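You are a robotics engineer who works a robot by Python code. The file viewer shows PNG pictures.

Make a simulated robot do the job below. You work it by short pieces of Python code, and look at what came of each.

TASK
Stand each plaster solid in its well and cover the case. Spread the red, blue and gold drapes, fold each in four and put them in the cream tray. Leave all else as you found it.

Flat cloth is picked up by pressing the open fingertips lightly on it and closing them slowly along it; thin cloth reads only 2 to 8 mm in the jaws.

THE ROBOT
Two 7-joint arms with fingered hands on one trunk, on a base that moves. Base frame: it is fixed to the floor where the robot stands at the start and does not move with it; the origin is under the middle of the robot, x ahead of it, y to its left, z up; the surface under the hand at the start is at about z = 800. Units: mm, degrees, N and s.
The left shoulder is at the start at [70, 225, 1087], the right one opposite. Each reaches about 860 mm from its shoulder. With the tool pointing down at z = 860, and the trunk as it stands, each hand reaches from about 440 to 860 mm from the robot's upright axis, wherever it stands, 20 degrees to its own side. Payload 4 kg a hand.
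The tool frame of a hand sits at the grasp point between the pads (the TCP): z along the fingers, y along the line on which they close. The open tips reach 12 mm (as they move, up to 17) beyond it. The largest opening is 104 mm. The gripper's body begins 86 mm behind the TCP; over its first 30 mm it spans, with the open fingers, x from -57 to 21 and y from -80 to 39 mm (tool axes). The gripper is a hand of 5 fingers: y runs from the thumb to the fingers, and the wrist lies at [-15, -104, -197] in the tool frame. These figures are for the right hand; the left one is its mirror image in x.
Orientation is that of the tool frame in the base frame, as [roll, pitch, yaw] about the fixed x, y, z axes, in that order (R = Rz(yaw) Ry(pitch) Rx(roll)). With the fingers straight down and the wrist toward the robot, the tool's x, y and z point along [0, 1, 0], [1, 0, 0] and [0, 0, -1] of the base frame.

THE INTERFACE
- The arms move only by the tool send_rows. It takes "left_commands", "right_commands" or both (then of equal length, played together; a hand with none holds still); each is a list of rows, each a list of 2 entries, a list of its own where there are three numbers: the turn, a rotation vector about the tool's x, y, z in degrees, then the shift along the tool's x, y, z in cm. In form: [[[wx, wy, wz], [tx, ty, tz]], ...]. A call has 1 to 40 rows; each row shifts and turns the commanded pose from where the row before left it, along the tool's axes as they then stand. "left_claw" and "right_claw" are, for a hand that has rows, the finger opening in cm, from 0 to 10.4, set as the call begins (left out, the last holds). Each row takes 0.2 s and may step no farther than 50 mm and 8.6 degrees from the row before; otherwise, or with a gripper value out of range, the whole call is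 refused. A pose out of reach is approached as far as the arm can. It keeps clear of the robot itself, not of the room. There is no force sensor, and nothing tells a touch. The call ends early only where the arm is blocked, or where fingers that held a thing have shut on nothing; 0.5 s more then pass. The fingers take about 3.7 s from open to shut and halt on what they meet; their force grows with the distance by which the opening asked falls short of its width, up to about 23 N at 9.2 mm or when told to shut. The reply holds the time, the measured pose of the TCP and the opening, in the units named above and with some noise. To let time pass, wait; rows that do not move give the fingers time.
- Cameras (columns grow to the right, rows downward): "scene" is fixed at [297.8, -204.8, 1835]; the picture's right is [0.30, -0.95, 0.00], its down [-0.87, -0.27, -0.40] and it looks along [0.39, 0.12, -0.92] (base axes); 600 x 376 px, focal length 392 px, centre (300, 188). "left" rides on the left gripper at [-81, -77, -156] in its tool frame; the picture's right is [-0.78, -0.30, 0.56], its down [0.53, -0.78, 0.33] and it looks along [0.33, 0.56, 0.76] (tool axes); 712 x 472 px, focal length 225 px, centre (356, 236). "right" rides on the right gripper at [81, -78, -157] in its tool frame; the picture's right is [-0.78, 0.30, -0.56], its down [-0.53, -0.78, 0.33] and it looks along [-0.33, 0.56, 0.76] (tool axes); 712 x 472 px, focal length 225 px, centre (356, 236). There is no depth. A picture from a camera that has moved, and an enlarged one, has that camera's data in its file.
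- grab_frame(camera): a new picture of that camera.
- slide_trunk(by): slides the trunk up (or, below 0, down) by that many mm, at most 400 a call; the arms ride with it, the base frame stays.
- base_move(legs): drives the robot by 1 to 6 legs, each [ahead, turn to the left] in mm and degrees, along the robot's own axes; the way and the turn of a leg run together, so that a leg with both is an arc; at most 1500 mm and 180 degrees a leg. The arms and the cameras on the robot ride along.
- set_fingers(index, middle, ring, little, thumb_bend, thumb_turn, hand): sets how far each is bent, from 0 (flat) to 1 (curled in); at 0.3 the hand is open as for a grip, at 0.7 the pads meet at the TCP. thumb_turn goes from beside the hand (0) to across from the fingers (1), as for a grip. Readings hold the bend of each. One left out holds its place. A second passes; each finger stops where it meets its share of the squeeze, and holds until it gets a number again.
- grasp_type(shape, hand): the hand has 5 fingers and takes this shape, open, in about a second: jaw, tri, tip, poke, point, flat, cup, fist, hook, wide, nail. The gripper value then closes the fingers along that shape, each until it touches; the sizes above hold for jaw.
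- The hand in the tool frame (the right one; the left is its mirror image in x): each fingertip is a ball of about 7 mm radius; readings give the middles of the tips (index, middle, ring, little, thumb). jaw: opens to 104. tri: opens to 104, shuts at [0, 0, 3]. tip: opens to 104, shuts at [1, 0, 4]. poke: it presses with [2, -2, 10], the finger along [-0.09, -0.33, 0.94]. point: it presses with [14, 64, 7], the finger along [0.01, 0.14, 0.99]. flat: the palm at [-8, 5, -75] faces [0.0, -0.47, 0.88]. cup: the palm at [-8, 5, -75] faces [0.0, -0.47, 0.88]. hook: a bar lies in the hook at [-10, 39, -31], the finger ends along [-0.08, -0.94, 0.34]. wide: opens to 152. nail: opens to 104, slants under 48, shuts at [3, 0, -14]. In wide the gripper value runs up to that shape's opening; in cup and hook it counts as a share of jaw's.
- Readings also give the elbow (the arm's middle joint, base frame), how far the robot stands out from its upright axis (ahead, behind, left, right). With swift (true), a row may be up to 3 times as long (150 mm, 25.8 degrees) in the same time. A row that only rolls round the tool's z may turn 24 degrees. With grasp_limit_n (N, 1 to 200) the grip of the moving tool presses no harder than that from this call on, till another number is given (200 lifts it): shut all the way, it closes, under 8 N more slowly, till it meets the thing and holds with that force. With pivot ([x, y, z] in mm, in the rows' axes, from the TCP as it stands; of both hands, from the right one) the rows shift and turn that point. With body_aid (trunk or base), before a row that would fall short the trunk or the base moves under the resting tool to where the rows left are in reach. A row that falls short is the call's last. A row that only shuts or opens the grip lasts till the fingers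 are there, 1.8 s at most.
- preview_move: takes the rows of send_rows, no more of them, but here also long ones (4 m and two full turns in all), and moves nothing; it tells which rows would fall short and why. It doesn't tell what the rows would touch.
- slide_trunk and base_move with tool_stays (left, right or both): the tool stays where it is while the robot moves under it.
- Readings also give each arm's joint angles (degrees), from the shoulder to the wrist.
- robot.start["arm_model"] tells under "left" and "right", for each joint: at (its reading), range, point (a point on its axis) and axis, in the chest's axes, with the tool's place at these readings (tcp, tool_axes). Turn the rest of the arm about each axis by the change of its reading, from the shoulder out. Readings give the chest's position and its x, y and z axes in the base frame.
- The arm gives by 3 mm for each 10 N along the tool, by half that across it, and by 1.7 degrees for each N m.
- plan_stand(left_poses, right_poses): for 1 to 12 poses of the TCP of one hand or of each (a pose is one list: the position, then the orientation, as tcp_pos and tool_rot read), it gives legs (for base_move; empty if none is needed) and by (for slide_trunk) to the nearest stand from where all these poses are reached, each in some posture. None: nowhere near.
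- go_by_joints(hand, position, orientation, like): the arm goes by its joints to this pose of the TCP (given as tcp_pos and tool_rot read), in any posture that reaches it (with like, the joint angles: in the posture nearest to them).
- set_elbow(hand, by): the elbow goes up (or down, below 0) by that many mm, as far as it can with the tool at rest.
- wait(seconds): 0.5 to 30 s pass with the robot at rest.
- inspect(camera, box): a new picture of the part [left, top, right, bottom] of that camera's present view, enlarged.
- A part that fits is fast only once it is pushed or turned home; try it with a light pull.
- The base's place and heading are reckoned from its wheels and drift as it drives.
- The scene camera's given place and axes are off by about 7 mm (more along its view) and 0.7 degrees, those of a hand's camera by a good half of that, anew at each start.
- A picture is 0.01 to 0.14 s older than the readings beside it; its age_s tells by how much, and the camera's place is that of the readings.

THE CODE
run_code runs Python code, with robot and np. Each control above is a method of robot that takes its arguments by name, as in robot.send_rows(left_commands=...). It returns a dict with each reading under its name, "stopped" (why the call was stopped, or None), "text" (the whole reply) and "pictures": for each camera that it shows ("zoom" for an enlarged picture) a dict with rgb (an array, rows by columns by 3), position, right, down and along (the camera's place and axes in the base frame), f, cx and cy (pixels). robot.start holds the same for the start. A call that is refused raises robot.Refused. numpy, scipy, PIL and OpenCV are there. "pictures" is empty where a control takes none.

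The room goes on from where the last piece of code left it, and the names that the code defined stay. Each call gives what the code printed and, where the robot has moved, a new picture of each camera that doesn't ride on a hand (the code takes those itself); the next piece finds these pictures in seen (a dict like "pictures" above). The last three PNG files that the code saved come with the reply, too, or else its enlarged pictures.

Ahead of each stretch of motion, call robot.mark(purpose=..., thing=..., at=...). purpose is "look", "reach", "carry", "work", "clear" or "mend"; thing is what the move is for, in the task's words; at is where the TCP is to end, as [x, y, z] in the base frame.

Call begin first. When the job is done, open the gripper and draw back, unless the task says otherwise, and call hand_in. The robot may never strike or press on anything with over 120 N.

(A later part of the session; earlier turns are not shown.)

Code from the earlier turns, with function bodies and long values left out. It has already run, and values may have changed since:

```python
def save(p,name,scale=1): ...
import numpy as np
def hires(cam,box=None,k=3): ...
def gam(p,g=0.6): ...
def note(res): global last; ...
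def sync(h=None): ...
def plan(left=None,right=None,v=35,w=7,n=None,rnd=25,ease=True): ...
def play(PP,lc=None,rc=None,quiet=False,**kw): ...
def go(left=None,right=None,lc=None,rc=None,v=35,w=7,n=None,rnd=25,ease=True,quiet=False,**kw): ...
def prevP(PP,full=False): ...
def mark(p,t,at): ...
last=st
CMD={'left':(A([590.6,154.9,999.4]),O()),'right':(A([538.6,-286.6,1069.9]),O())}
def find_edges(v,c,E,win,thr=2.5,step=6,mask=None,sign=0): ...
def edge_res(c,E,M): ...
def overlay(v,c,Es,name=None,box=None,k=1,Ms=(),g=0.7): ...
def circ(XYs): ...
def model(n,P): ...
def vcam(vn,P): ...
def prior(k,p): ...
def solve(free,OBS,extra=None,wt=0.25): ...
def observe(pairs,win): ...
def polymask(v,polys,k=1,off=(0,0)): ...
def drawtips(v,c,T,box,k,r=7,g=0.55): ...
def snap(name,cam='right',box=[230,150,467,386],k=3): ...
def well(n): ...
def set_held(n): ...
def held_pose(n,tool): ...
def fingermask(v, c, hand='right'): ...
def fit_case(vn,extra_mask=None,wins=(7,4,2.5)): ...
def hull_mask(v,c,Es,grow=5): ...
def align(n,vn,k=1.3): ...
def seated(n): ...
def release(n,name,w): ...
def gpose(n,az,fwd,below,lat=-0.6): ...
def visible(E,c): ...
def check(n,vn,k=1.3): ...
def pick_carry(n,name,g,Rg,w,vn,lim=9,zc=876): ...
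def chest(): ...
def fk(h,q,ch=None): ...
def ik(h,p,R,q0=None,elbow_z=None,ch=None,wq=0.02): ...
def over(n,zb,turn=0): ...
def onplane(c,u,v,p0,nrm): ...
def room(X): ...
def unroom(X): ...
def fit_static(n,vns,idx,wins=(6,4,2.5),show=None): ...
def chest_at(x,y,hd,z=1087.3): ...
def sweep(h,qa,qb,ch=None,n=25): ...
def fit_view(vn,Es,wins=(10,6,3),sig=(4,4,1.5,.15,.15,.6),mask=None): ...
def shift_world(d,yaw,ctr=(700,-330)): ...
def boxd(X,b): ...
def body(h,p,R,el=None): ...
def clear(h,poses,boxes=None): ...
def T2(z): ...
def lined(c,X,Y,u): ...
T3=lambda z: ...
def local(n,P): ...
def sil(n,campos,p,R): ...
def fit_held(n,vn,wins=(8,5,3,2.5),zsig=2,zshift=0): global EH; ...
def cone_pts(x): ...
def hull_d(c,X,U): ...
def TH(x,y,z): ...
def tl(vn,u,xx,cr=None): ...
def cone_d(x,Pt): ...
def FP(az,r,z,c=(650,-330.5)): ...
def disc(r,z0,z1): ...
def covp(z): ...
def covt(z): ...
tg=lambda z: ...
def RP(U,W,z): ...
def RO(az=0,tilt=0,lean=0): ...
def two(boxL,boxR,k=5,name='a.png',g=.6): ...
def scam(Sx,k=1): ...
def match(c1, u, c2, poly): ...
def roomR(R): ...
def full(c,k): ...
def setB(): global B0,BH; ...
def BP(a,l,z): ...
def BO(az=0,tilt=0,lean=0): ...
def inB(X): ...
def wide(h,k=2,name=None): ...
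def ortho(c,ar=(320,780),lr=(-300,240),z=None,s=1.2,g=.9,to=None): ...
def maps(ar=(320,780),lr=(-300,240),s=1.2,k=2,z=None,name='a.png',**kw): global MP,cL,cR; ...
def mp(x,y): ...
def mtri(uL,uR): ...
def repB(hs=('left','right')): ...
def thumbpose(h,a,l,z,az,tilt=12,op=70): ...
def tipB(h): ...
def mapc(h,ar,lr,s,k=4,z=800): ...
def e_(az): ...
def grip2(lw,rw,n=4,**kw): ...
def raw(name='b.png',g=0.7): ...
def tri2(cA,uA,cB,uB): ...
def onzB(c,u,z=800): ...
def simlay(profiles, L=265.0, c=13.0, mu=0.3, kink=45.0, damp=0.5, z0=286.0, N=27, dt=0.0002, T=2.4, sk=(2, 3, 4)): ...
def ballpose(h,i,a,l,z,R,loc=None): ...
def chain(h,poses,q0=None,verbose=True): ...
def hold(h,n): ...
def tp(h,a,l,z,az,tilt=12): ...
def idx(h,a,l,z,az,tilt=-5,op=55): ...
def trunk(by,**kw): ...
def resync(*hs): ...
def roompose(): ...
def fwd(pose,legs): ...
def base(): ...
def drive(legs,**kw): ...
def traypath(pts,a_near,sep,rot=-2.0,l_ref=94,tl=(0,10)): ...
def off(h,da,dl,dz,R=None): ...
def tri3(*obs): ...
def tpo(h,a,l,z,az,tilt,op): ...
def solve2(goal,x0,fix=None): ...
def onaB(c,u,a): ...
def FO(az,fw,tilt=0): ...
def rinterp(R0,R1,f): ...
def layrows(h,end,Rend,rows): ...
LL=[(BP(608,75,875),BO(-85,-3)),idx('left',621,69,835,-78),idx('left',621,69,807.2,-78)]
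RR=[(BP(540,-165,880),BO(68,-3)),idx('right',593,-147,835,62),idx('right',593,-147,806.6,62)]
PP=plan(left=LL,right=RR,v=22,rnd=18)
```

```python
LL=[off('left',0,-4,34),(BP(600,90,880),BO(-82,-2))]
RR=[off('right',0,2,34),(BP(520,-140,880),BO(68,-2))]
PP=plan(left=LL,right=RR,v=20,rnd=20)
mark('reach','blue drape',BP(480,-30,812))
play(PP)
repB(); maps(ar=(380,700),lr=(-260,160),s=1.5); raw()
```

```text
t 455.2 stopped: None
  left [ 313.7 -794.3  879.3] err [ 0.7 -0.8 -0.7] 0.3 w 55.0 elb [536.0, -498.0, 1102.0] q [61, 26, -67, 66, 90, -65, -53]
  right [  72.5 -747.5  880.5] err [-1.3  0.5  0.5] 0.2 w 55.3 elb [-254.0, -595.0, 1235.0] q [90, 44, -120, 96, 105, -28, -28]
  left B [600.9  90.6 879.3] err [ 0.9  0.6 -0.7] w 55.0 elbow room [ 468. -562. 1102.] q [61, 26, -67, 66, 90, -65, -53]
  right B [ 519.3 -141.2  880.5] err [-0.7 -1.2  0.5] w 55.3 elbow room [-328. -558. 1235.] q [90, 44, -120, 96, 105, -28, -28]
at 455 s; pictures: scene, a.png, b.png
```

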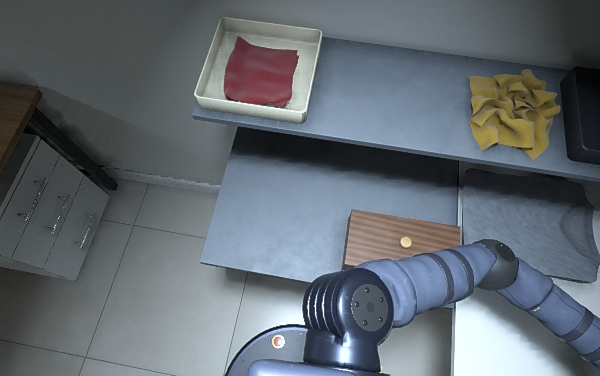

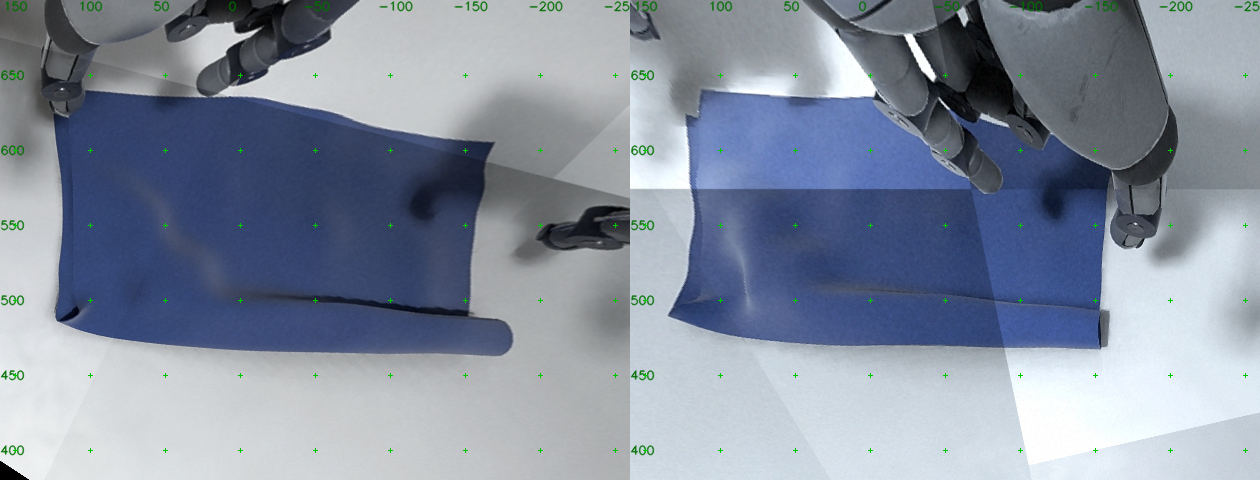

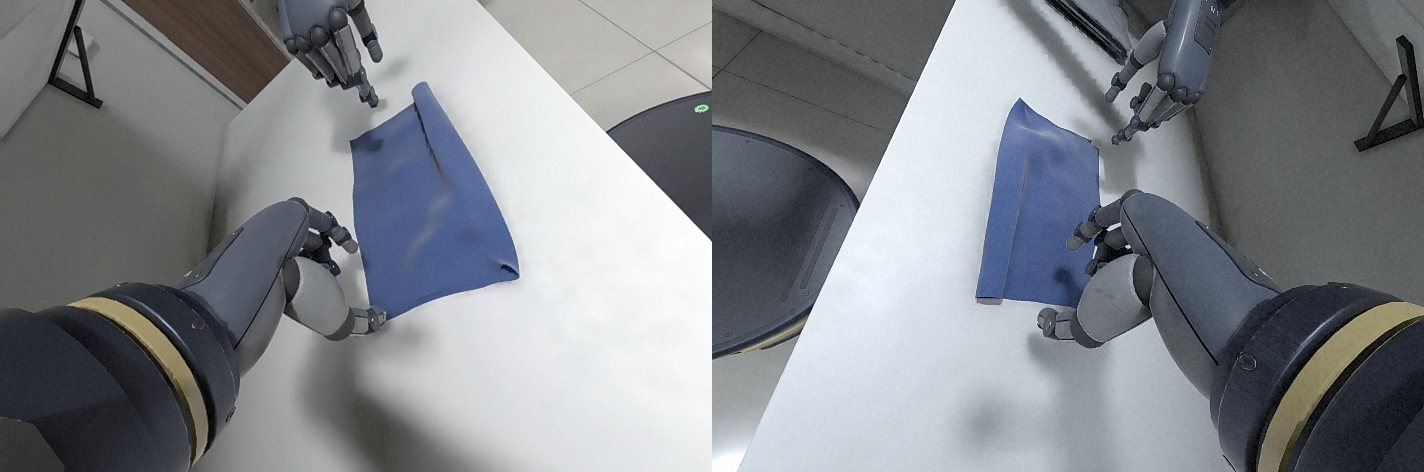

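```python
for h,dz in (('left',0.3),('right',1.4)): CMD[h]=(CMD[h][0]+[0,0,dz],CMD[h][1])
Lp=np.array([592,-21.])
LL=[(BP(594,0,868),BO(-93,0)),(BP(*Lp,835),BO(-96)),(BP(*Lp,811),BO(-96))]
RR=[(BP(512,-125,860),BO(80,0)),(BP(511,-116,838),BO(84)),(BP(511,-116,815.5),BO(84))]
PP=plan(left=LL,right=RR,v=20,rnd=14); prevP(PP)
mark('mend','blue drape',BP(452,-112,815.5))
play(PP,lc=52)
repB()
go(right=[(BP(450,-110,815.5),BO(84))],v=9)
repB(); maps(ar=(380,700),lr=(-260,160),s=1.5); raw()
```

```text
preview 10 rows: every row is in reach
t 457.6 stopped: None
  left [ 201.8 -802.7  812.6] err [-0.2 -0.9  1.6] 0.2 w 51.5 elb [420.0, -534.0, 1082.0] q [60, 5, -68, 41, 93, -65, -74]
  right [  94.7 -735.3  814.8] err [-1.5  0.3 -0.7] 0.4 w 55.3 elb [-227.0, -601.0, 1169.0] q [76, 39, -110, 85, 116, -34, -59]
  left B [592.8 -21.3 812.6] err [ 0.8 -0.3  1.6] w 51.5 elbow room [ 348. -583. 1082.] q [60, 5, -68, 41, 93, -65, -74]
  right B [ 510.5 -117.4  814.8] err [-0.5 -1.4 -0.7] w 55.3 elbow room [-302. -567. 1169.] q [76, 39, -110, 85, 116, -34, -59]
t 459.8 stopped: None
  right [  91.4 -673.6  814.7] err [-1.8  0.7 -0.8] 0.4 w 55.3 elb [-246.0, -595.0, 1190.0] q [80, 42, -120, 99, 106, -24, -45]
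  left B [592.7 -21.3 813. ] err [ 0.7 -0.3  2. ] w 51.8 elbow room [ 348. -583. 1082.] q [60, 5, -68, 41, 93, -64, -74]
  right B [ 449.  -111.7  814.7] err [-1.  -1.7 -0.8] w 55.3 elbow room [-320. -559. 1190.] q [80, 42, -120, 99, 106, -24, -45]
at 460 s; pictures: scene, a.png, b.png
```

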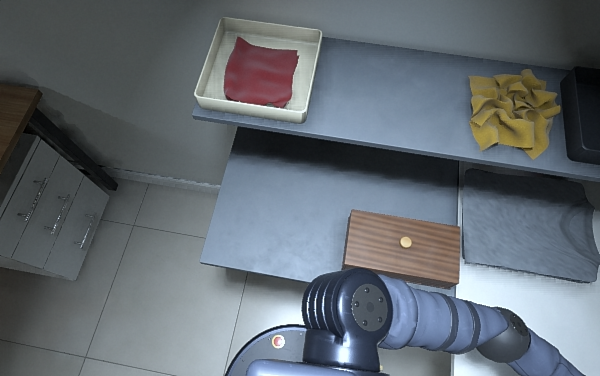

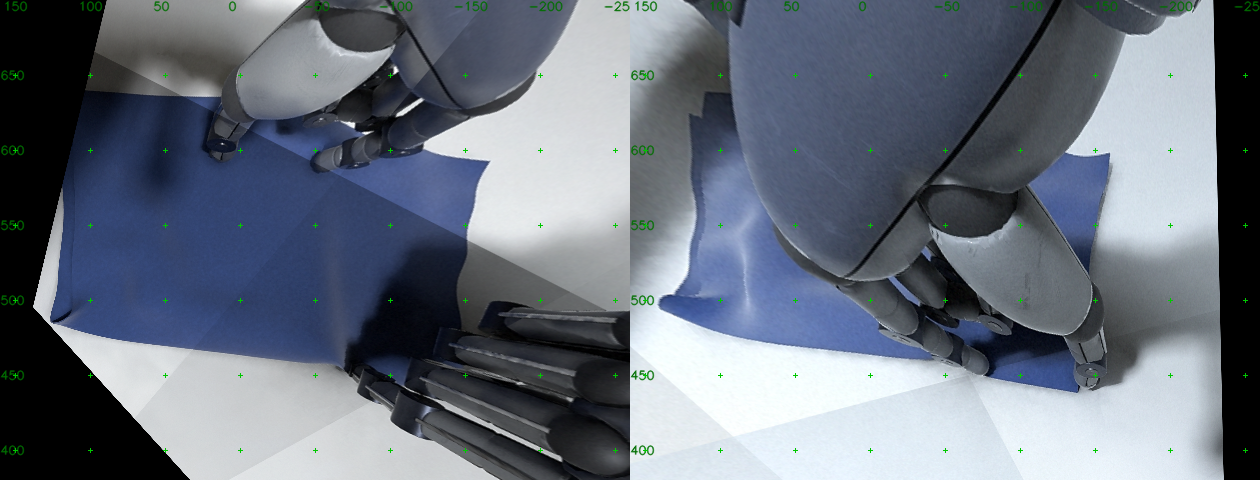

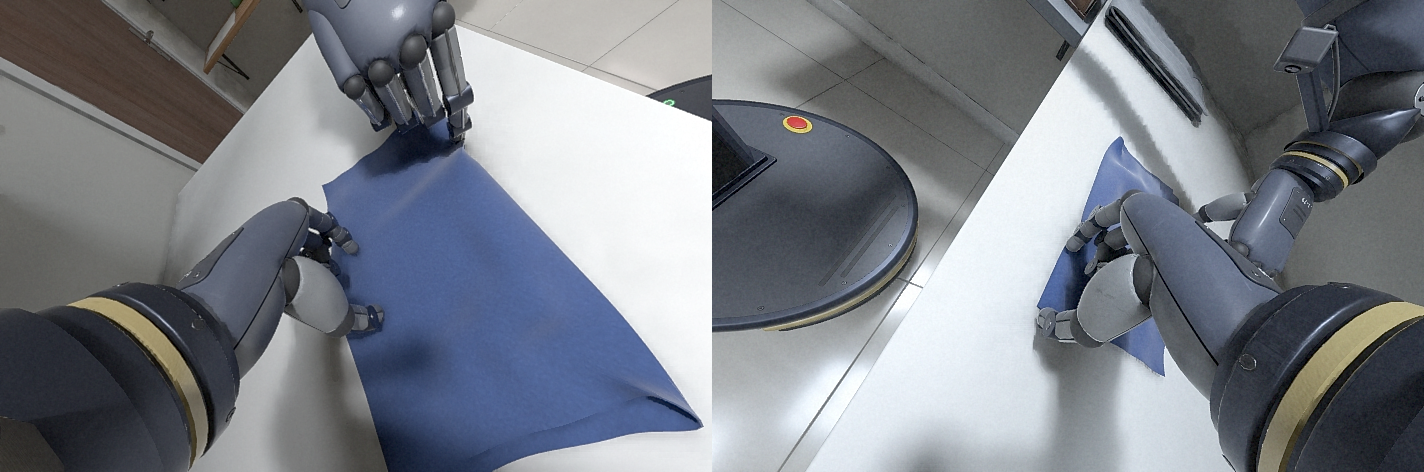

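```python
Rp=np.array([481,-9.])
mark('reach','blue drape',BP(*Rp,811))
go(right=[(BP(452,-104,840),BO(84)),(BP(478,-16,842),BO(83)),(BP(*Rp,811),BO(83))],v=20,rnd=16,rc=52)
repB(); print(tipB('left'),tipB('right'))
mark('work','blue drape',BP(*Rp,811))
grip2(0,0,3,grasp_limit_n=14)
repB(); print(tipB('left'),tipB('right'))
two([290,200,470,380],[242,200,422,380],k=4,name='b.png'); maps(ar=(380,700),lr=(-260,160),s=1.5)
```

```text
STOPPED t: 461.3
left_tcp_pos: [201.5, -802.5, 812.9]
left_tool_rot: [179.7, 0.0, -87.6]
left_width: 52.4
left_shape: tip
left_bend: [0.49, 0.93, 0.95, 0.96, 0.5, 1.0]
left_fingertips: [[-0.4, 33.1, 4.2], [9.1, -4.2, -46.2], [24.7, -7.1, -54.9], [36.3, -7.9, -61.6], [-0.6, -33.7, 2.9]]
left_joint angles: [59.4, 5.0, -68.1, 41.3, 92.7, -64.4, -74.4]
left_elbow: [421.0, -533.0, 1081.0]
right_tcp_pos: [107.6, -676.3, 837.6]
right_tool_rot: [-179.7, -0.1, 92.1]
right_width: 51.0
right_shape: tip
right_bend: [0.5, 0.93, 0.95, 0.96, 0.5, 1.0]
right_fingertips: [[0.2, 32.3, 3.9], [-7.9, -4.1, -46.8], [-24.8,
t 461.3 stopped: stopped in row 3 (right hand): the held thing left the tool; the commanded pose is now the measured one
  right [ 107.6 -676.3  837.6] err [-90.1  14.   26.6] 0.8 w 51.0 elb [-239.0, -601.0, 1202.9] q [83, 41, -120, 100, 104, -25, -40]
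  left B [592.6 -21.6 812.9] err [ 0.6 -0.6  1.9] w 52.4 elbow room [ 349. -582. 1081.] q [59, 5, -68, 41, 93, -64, -74]
  right B [454.  -96.1 837.6] err [-27.  -87.1  26.6] w 51.0 elbow room [-314. -565. 1203.] q [83, 41, -120, 100, 104, -25, -40]
[[588.7 -54.5 808.9]
 [595.5  12.  809.8]] [[ 457.4  -64.   833.5]
 [ 449.4 -130.1  834.3]]
stopped None
  left B [592.8 -21.9 812.3] err [ 0.8 -0.9  1.3] w 0.0 elbow room [ 349. -582. 1081.] q [59, 5, -68, 41, 93, -64, -74]
  right B [454.  -96.3 837.5] err [-27.  -87.3  26.5] w 0.0 elbow room [-314. -565. 1203.] q [83, 41, -120, 100, 104, -25, -40]
[[590.7 -20.9 809.1]
 [598.7 -16.  810.5]] [[ 452.4  -94.   833.5]
 [ 452.8 -104.9  833.7]]
at 465 s; pictures: scene, b.png, a.png
```

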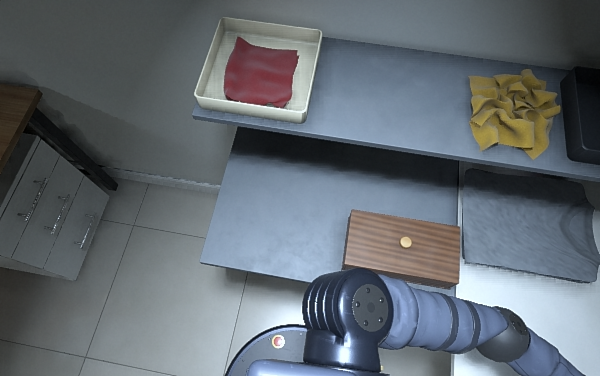

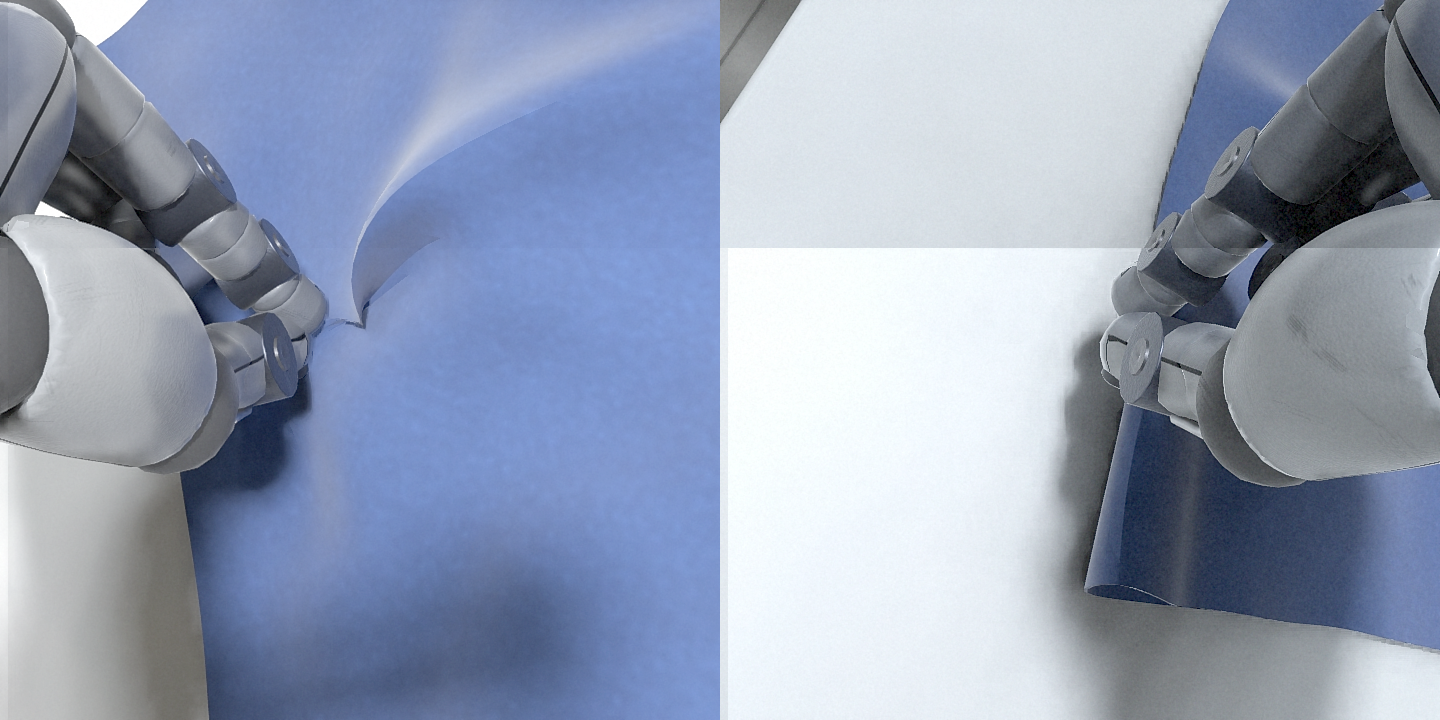

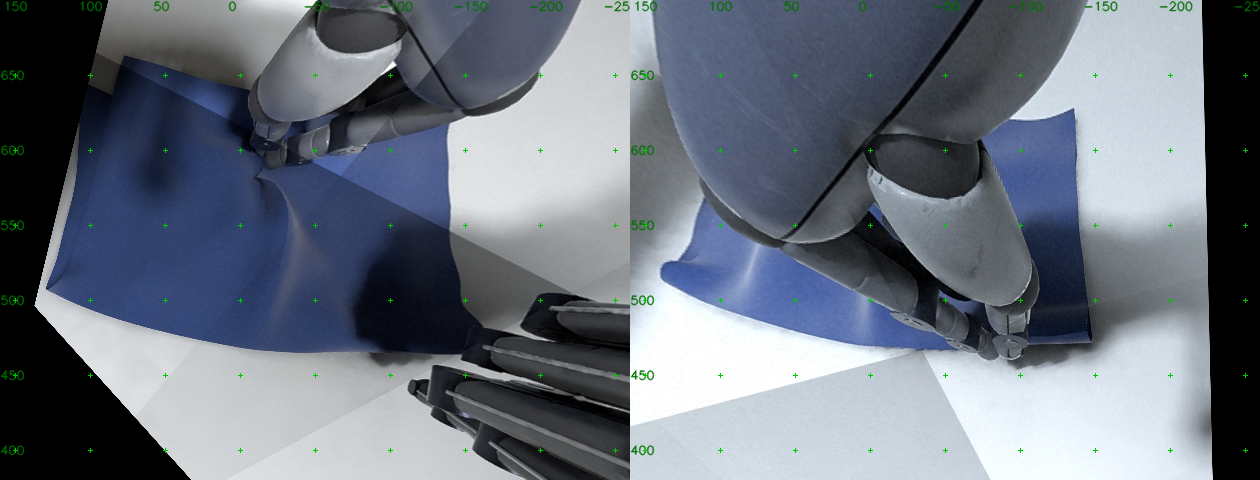

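```python
class Stopped(Exception): pass
_play0=play
def chk():
    if last['stopped']: raise Stopped(last['stopped'])
def playc(PP,**kw):
    r=_play0(PP,**kw); chk(); return r
def goc(left=None,right=None,lc=None,rc=None,v=35,w=7,n=None,rnd=25,ease=True,**kw):
    return playc(plan(left=left,right=right,v=v,w=w,n=n,rnd=rnd,ease=ease),lc=lc,rc=rc,**kw)
sync('right')
Rp=np.array([487,-9.])
mark('mend','blue drape',BP(*Rp,811))
PP=plan(right=[(BP(470,-50,848),BO(84)),(BP(485,-12,842),BO(85)),(BP(*Rp,822),BO(85))],n=11,rnd=16)
playc(PP,rc=52)
repB(); print(tipB('right')); two([270,180,490,400],[222,180,442,400],k=3,name='b.png')
```

```text
t 467.8 stopped: None
  right [ 198.9 -696.2  821.7] err [ 0.4 -0.  -0.3] 0.4 w 52.7 elb [-158.0, -629.0, 1177.0] q [79, 26, -115, 87, 106, -27, -38]
  left B [592.8 -21.8 812.3] err [ 0.8 -0.8  1.3] w 0.0 elbow room [ 349. -582. 1081.] q [59, 5, -68, 41, 93, -64, -74]
  right B [487.1  -8.6 821.7] err [ 0.1  0.4 -0.3] w 52.7 elbow room [-237. -604. 1177.] q [79, 26, -115, 87, 106, -27, -38]
[[489.   24.2 817.6]
 [484.  -42.2 819.2]]
at 468 s; pictures: scene, b.png
```

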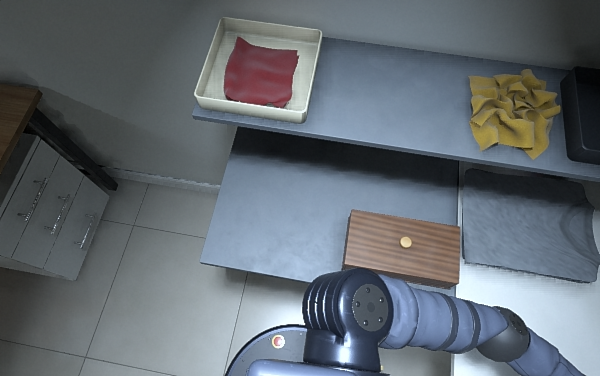

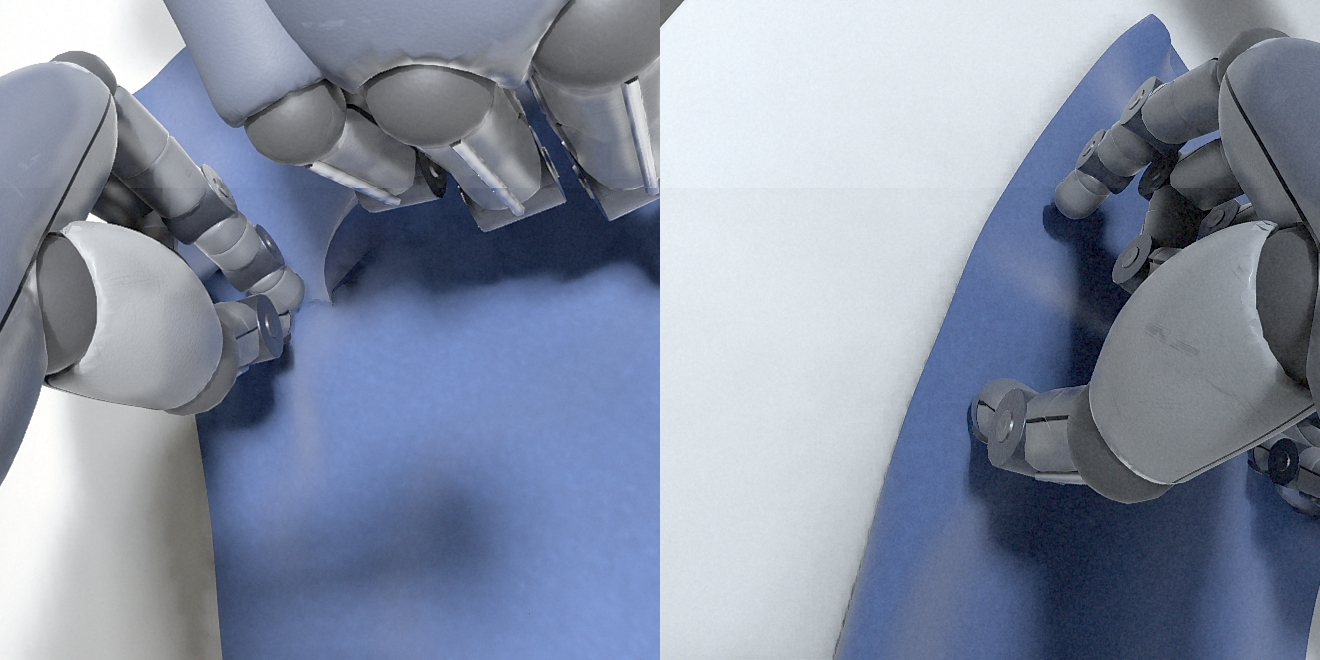

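```python
Rp=np.array([484,-9.])
PP=plan(right=[(BP(*Rp,811.0),BO(84))],n=4); 
PP={'right':hold('right',6)+PP['right'],'left':hold('left',10)}
playc(PP,lc=54)
repB(); print(tipB('left'),tipB('right')); maps(ar=(380,700),lr=(-260,160),s=1.5); raw()
```

```text
t 471.3 stopped: None
  right [ 198.2 -693.3  812.5] err [ 0.1 -0.1  1.5] 0.3 w 52.7 elb [-155.0, -630.0, 1175.0] q [79, 25, -117, 87, 104, -25, -36]
  left [ 201.2 -802.7  812.8] err [-0.8 -0.9  1.8] 0.2 w 25.3 elb [421.0, -533.0, 1081.0] q [60, 5, -68, 41, 93, -64, -74]
  left B [592.8 -21.9 812.8] err [ 0.8 -0.9  1.8] w 25.3 elbow room [ 349. -582. 1081.] q [60, 5, -68, 41, 93, -64, -74]
  right B [484.1  -8.9 812.5] err [0.1 0.1 1.5] w 52.7 elbow room [-234. -605. 1175.] q [79, 25, -117, 87, 104, -25, -36]
[[591.5 -41.7 810.8]
 [593.8  -4.5 809.7]] [[486.6  23.9 808.2]
 [480.4 -42.4 810.2]]
at 471 s; pictures: scene, a.png, b.png
```

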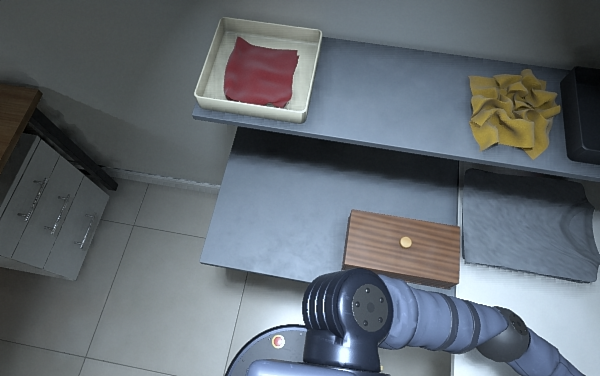

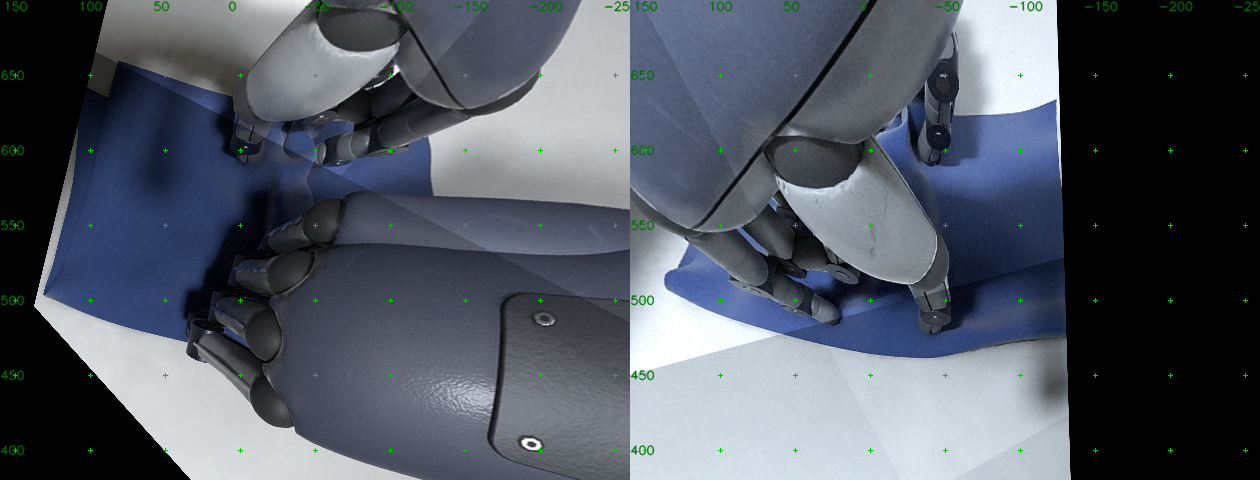

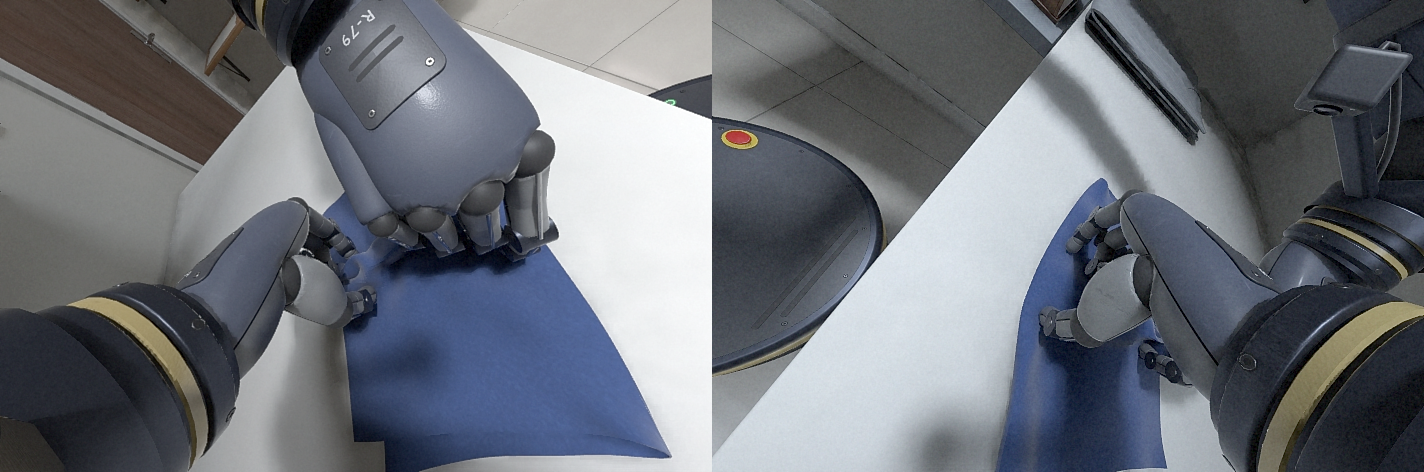

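```python
r=robot.wait(seconds=0.8); note(r)
repB(); print(tipB('left'),tipB('right'))
cl=hires('left',[290,200,470,360],6); save(gam(cl,0.6),'b.png')
cr=hires('right',[380,290,500,400],6); save(gam(cr,0.6),'c.png')
maps(ar=(380,700),lr=(-260,160),s=1.5)
```

```text
left B [592.6 -22.  812.8] err [ 0.6 -1.   1.8] w 25.4 elbow room [ 349. -582. 1081.] q [59, 5, -68, 41, 93, -64, -74]
  right B [484.   -8.7 812.5] err [0.  0.3 1.5] w 52.2 elbow room [-233. -605. 1175.] q [79, 25, -117, 87, 104, -25, -36]
[[591.4 -41.8 810.8]
 [593.7  -4.6 809.7]] [[486.5  24.1 808.2]
 [480.4 -42.2 810.2]]
at 472 s; pictures: scene, b.png, c.png, a.png
```

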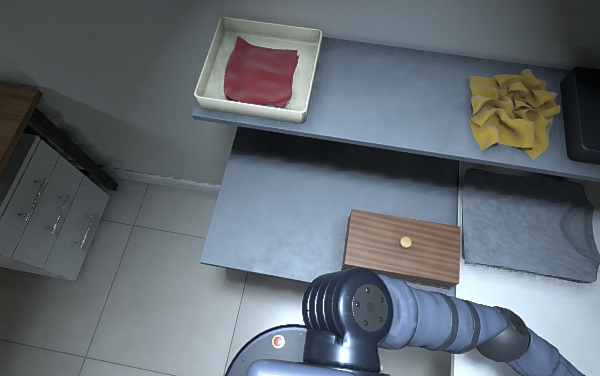

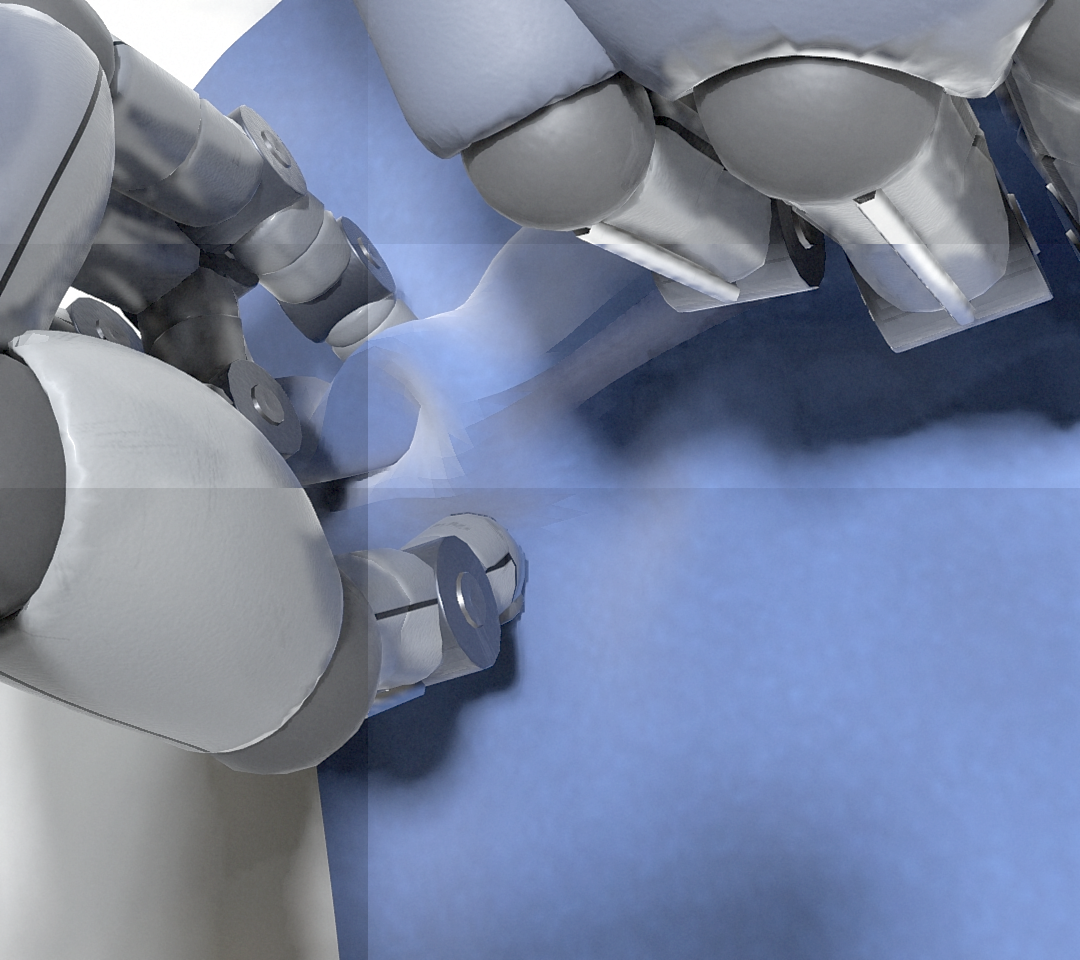

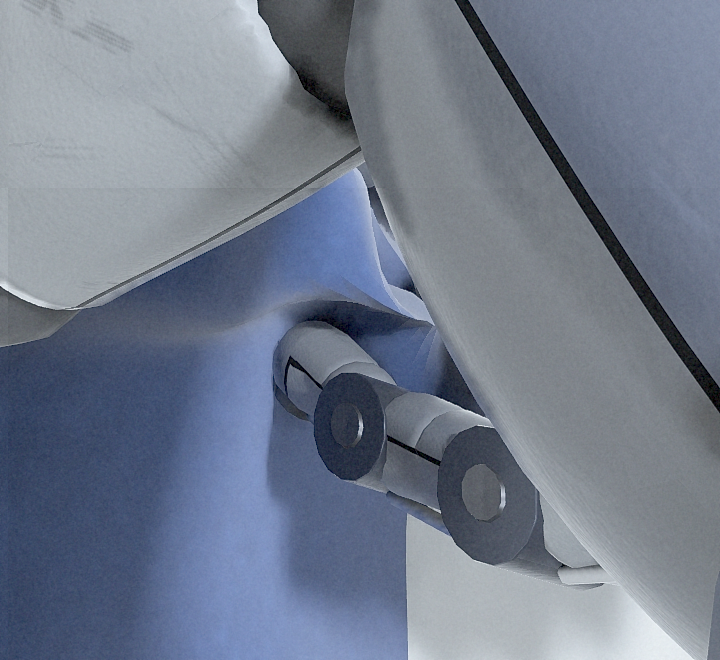

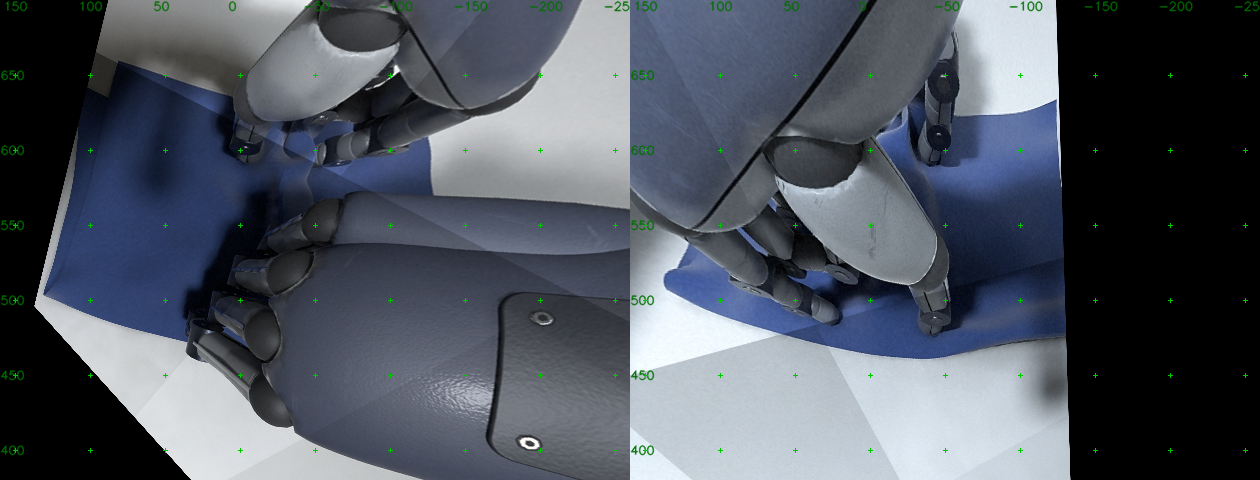

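```python
mark('work','blue drape',BP(*Rp,811))
grip2(0,0,3,grasp_limit_n=13)
repB(); print(tipB('left'),tipB('right'))
two([290,200,470,380],[242,200,422,380],k=4,name='b.png'); maps(ar=(380,700),lr=(-260,160),s=1.5)
```

```text
stopped None
  left B [592.4 -21.9 812.8] err [ 0.4 -0.9  1.8] w 10.9 elbow room [ 349. -582. 1081.] q [59, 5, -68, 41, 93, -64, -74]
  right B [483.6  -8.1 814. ] err [-0.4  0.9  3. ] w 0.0 elbow room [-233. -605. 1176.] q [79, 25, -117, 87, 104, -25, -35]
[[590.2 -30.6 809.6]
 [592.4 -16.  812. ]] [[481.9  -4.9 809.8]
 [481.7 -19.1 811.2]]
at 475 s; pictures: scene, b.png, a.png
```

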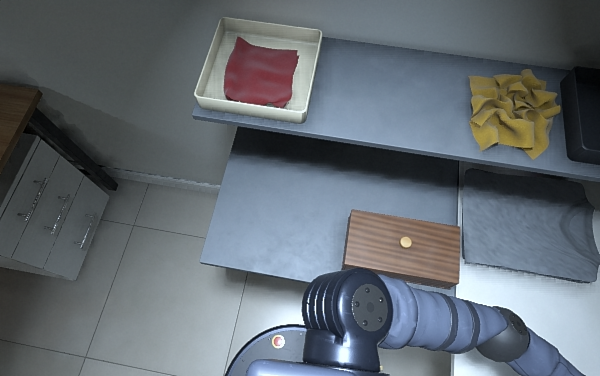

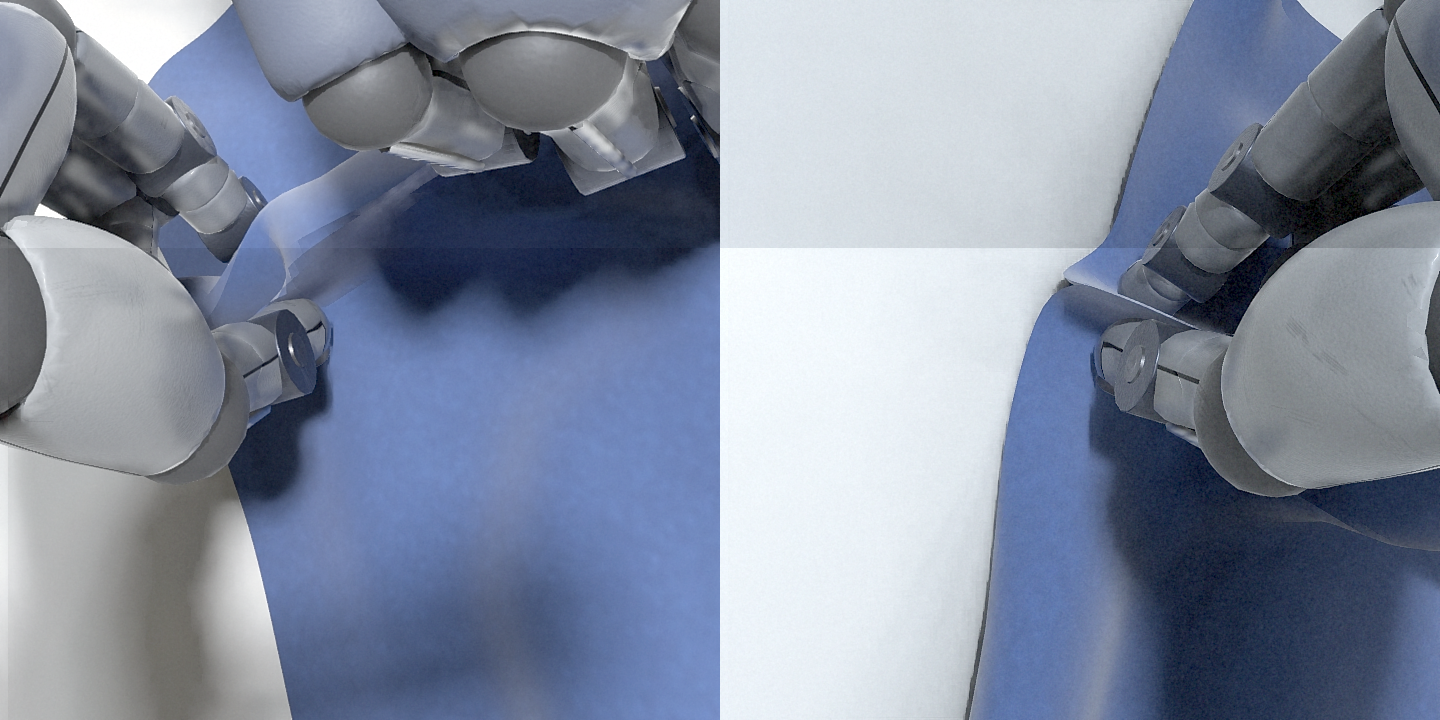

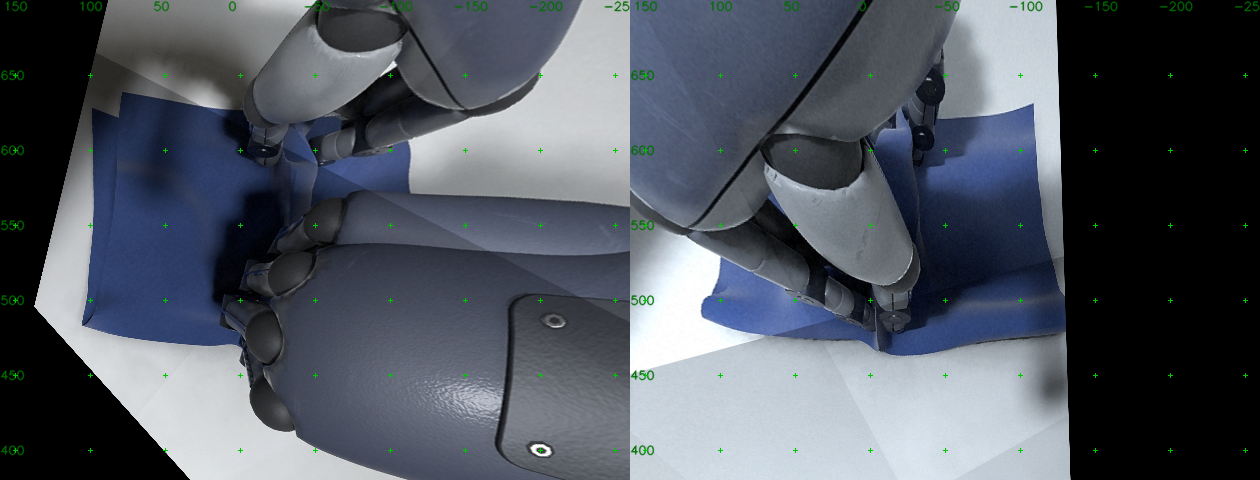

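```python
mark('work','blue drape',BP(484,-12,880))
goc(left=[(BP(592,-20,880),BO(-94))],right=[(BP(484,-12,880),BO(86))],v=12)
repB(); raw()
```

```text
t 477.4 stopped: None
  left [ 203.4 -803.2  881.5] err [ 0.4 -1.5  1.5] 0.2 w 10.8 elb [454.0, -536.0, 1103.0] q [63, 11, -68, 55, 91, -67, -62]
  right [ 195.7 -693.5  880.6] err [0.6 0.2 0.6] 0.1 w 0.0 elb [-172.0, -631.0, 1218.0] q [87, 28, -115, 94, 107, -30, -34]
  left B [593.6 -19.8 881.5] err [1.6 0.2 1.5] w 10.8 elbow room [ 382. -590. 1103.] q [63, 11, -68, 55, 91, -67, -62]
  right B [483.9 -11.4 880.6] err [-0.1  0.6  0.6] w 0.0 elbow room [-251. -604. 1218.] q [87, 28, -115, 94, 107, -30, -34]
at 477 s; pictures: scene, b.png
```

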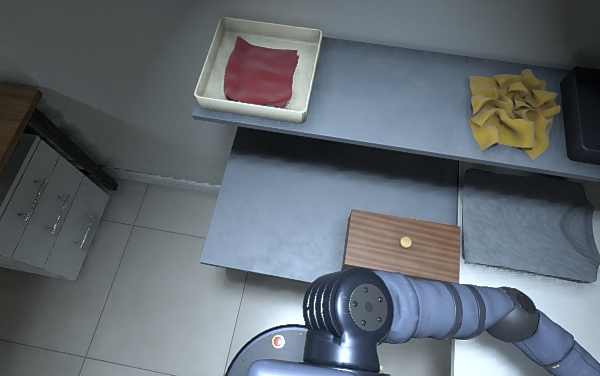

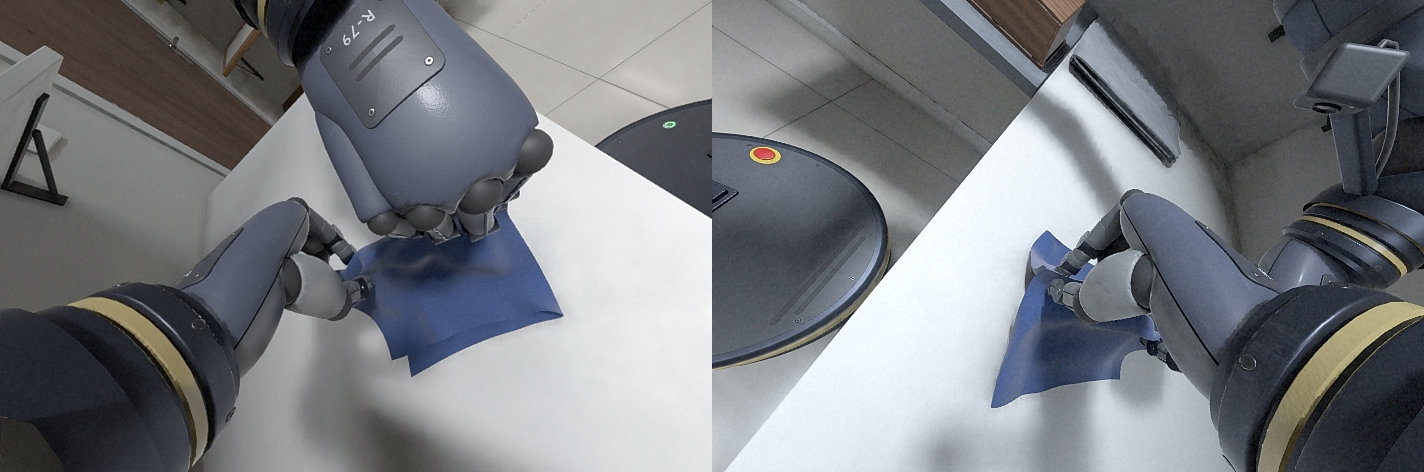

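```python
mark('carry','blue drape',RP(751,-212,1312))
trunk(195); resync()
cl=hires('left',[300,200,560,420],4); cr=hires('right',[200,200,460,420],4)
save(gam(cl,0.7),'b.png'); save(gam(cr,0.7),'c.png')
PP=plan(left=[(BP(619,-45,1315),BO(-90,0))],right=[(BP(509,-45,1315),BO(90,0))],v=28); prevP(PP)
playc(PP); repB()
```

```text
trunk 193.6 None [-933.0, 7.0]
preview 11 rows: every row is in reach
t 483.5 stopped: None
  left [ 182.5 -831.7 1314.6] err [ 0.3  0.3 -0.4] 0.4 w 10.8 elb [435.0, -573.0, 1422.0] q [85, 6, -62, 52, 96, -83, -46]
  right [ 166.5 -723.8 1315.1] err [ 0.4 -0.6  0.1] 0.2 w 0.0 elb [-209.0, -609.0, 1516.1] q [107, 35, -100, 94, 126, -58, -39]
  left B [ 618.7  -44.7 1314.6] err [-0.3  0.3 -0.4] w 10.8 elbow room [ 358. -624. 1422.] q [85, 6, -62, 52, 96, -83, -46]
  right B [ 509.6  -44.7 1315.1] err [0.6 0.3 0.1] w 0.0 elbow room [-285. -577. 1516.] q [107, 35, -100, 94, 126, -58, -39]
at 484 s; pictures: scene, b.png, c.png
```

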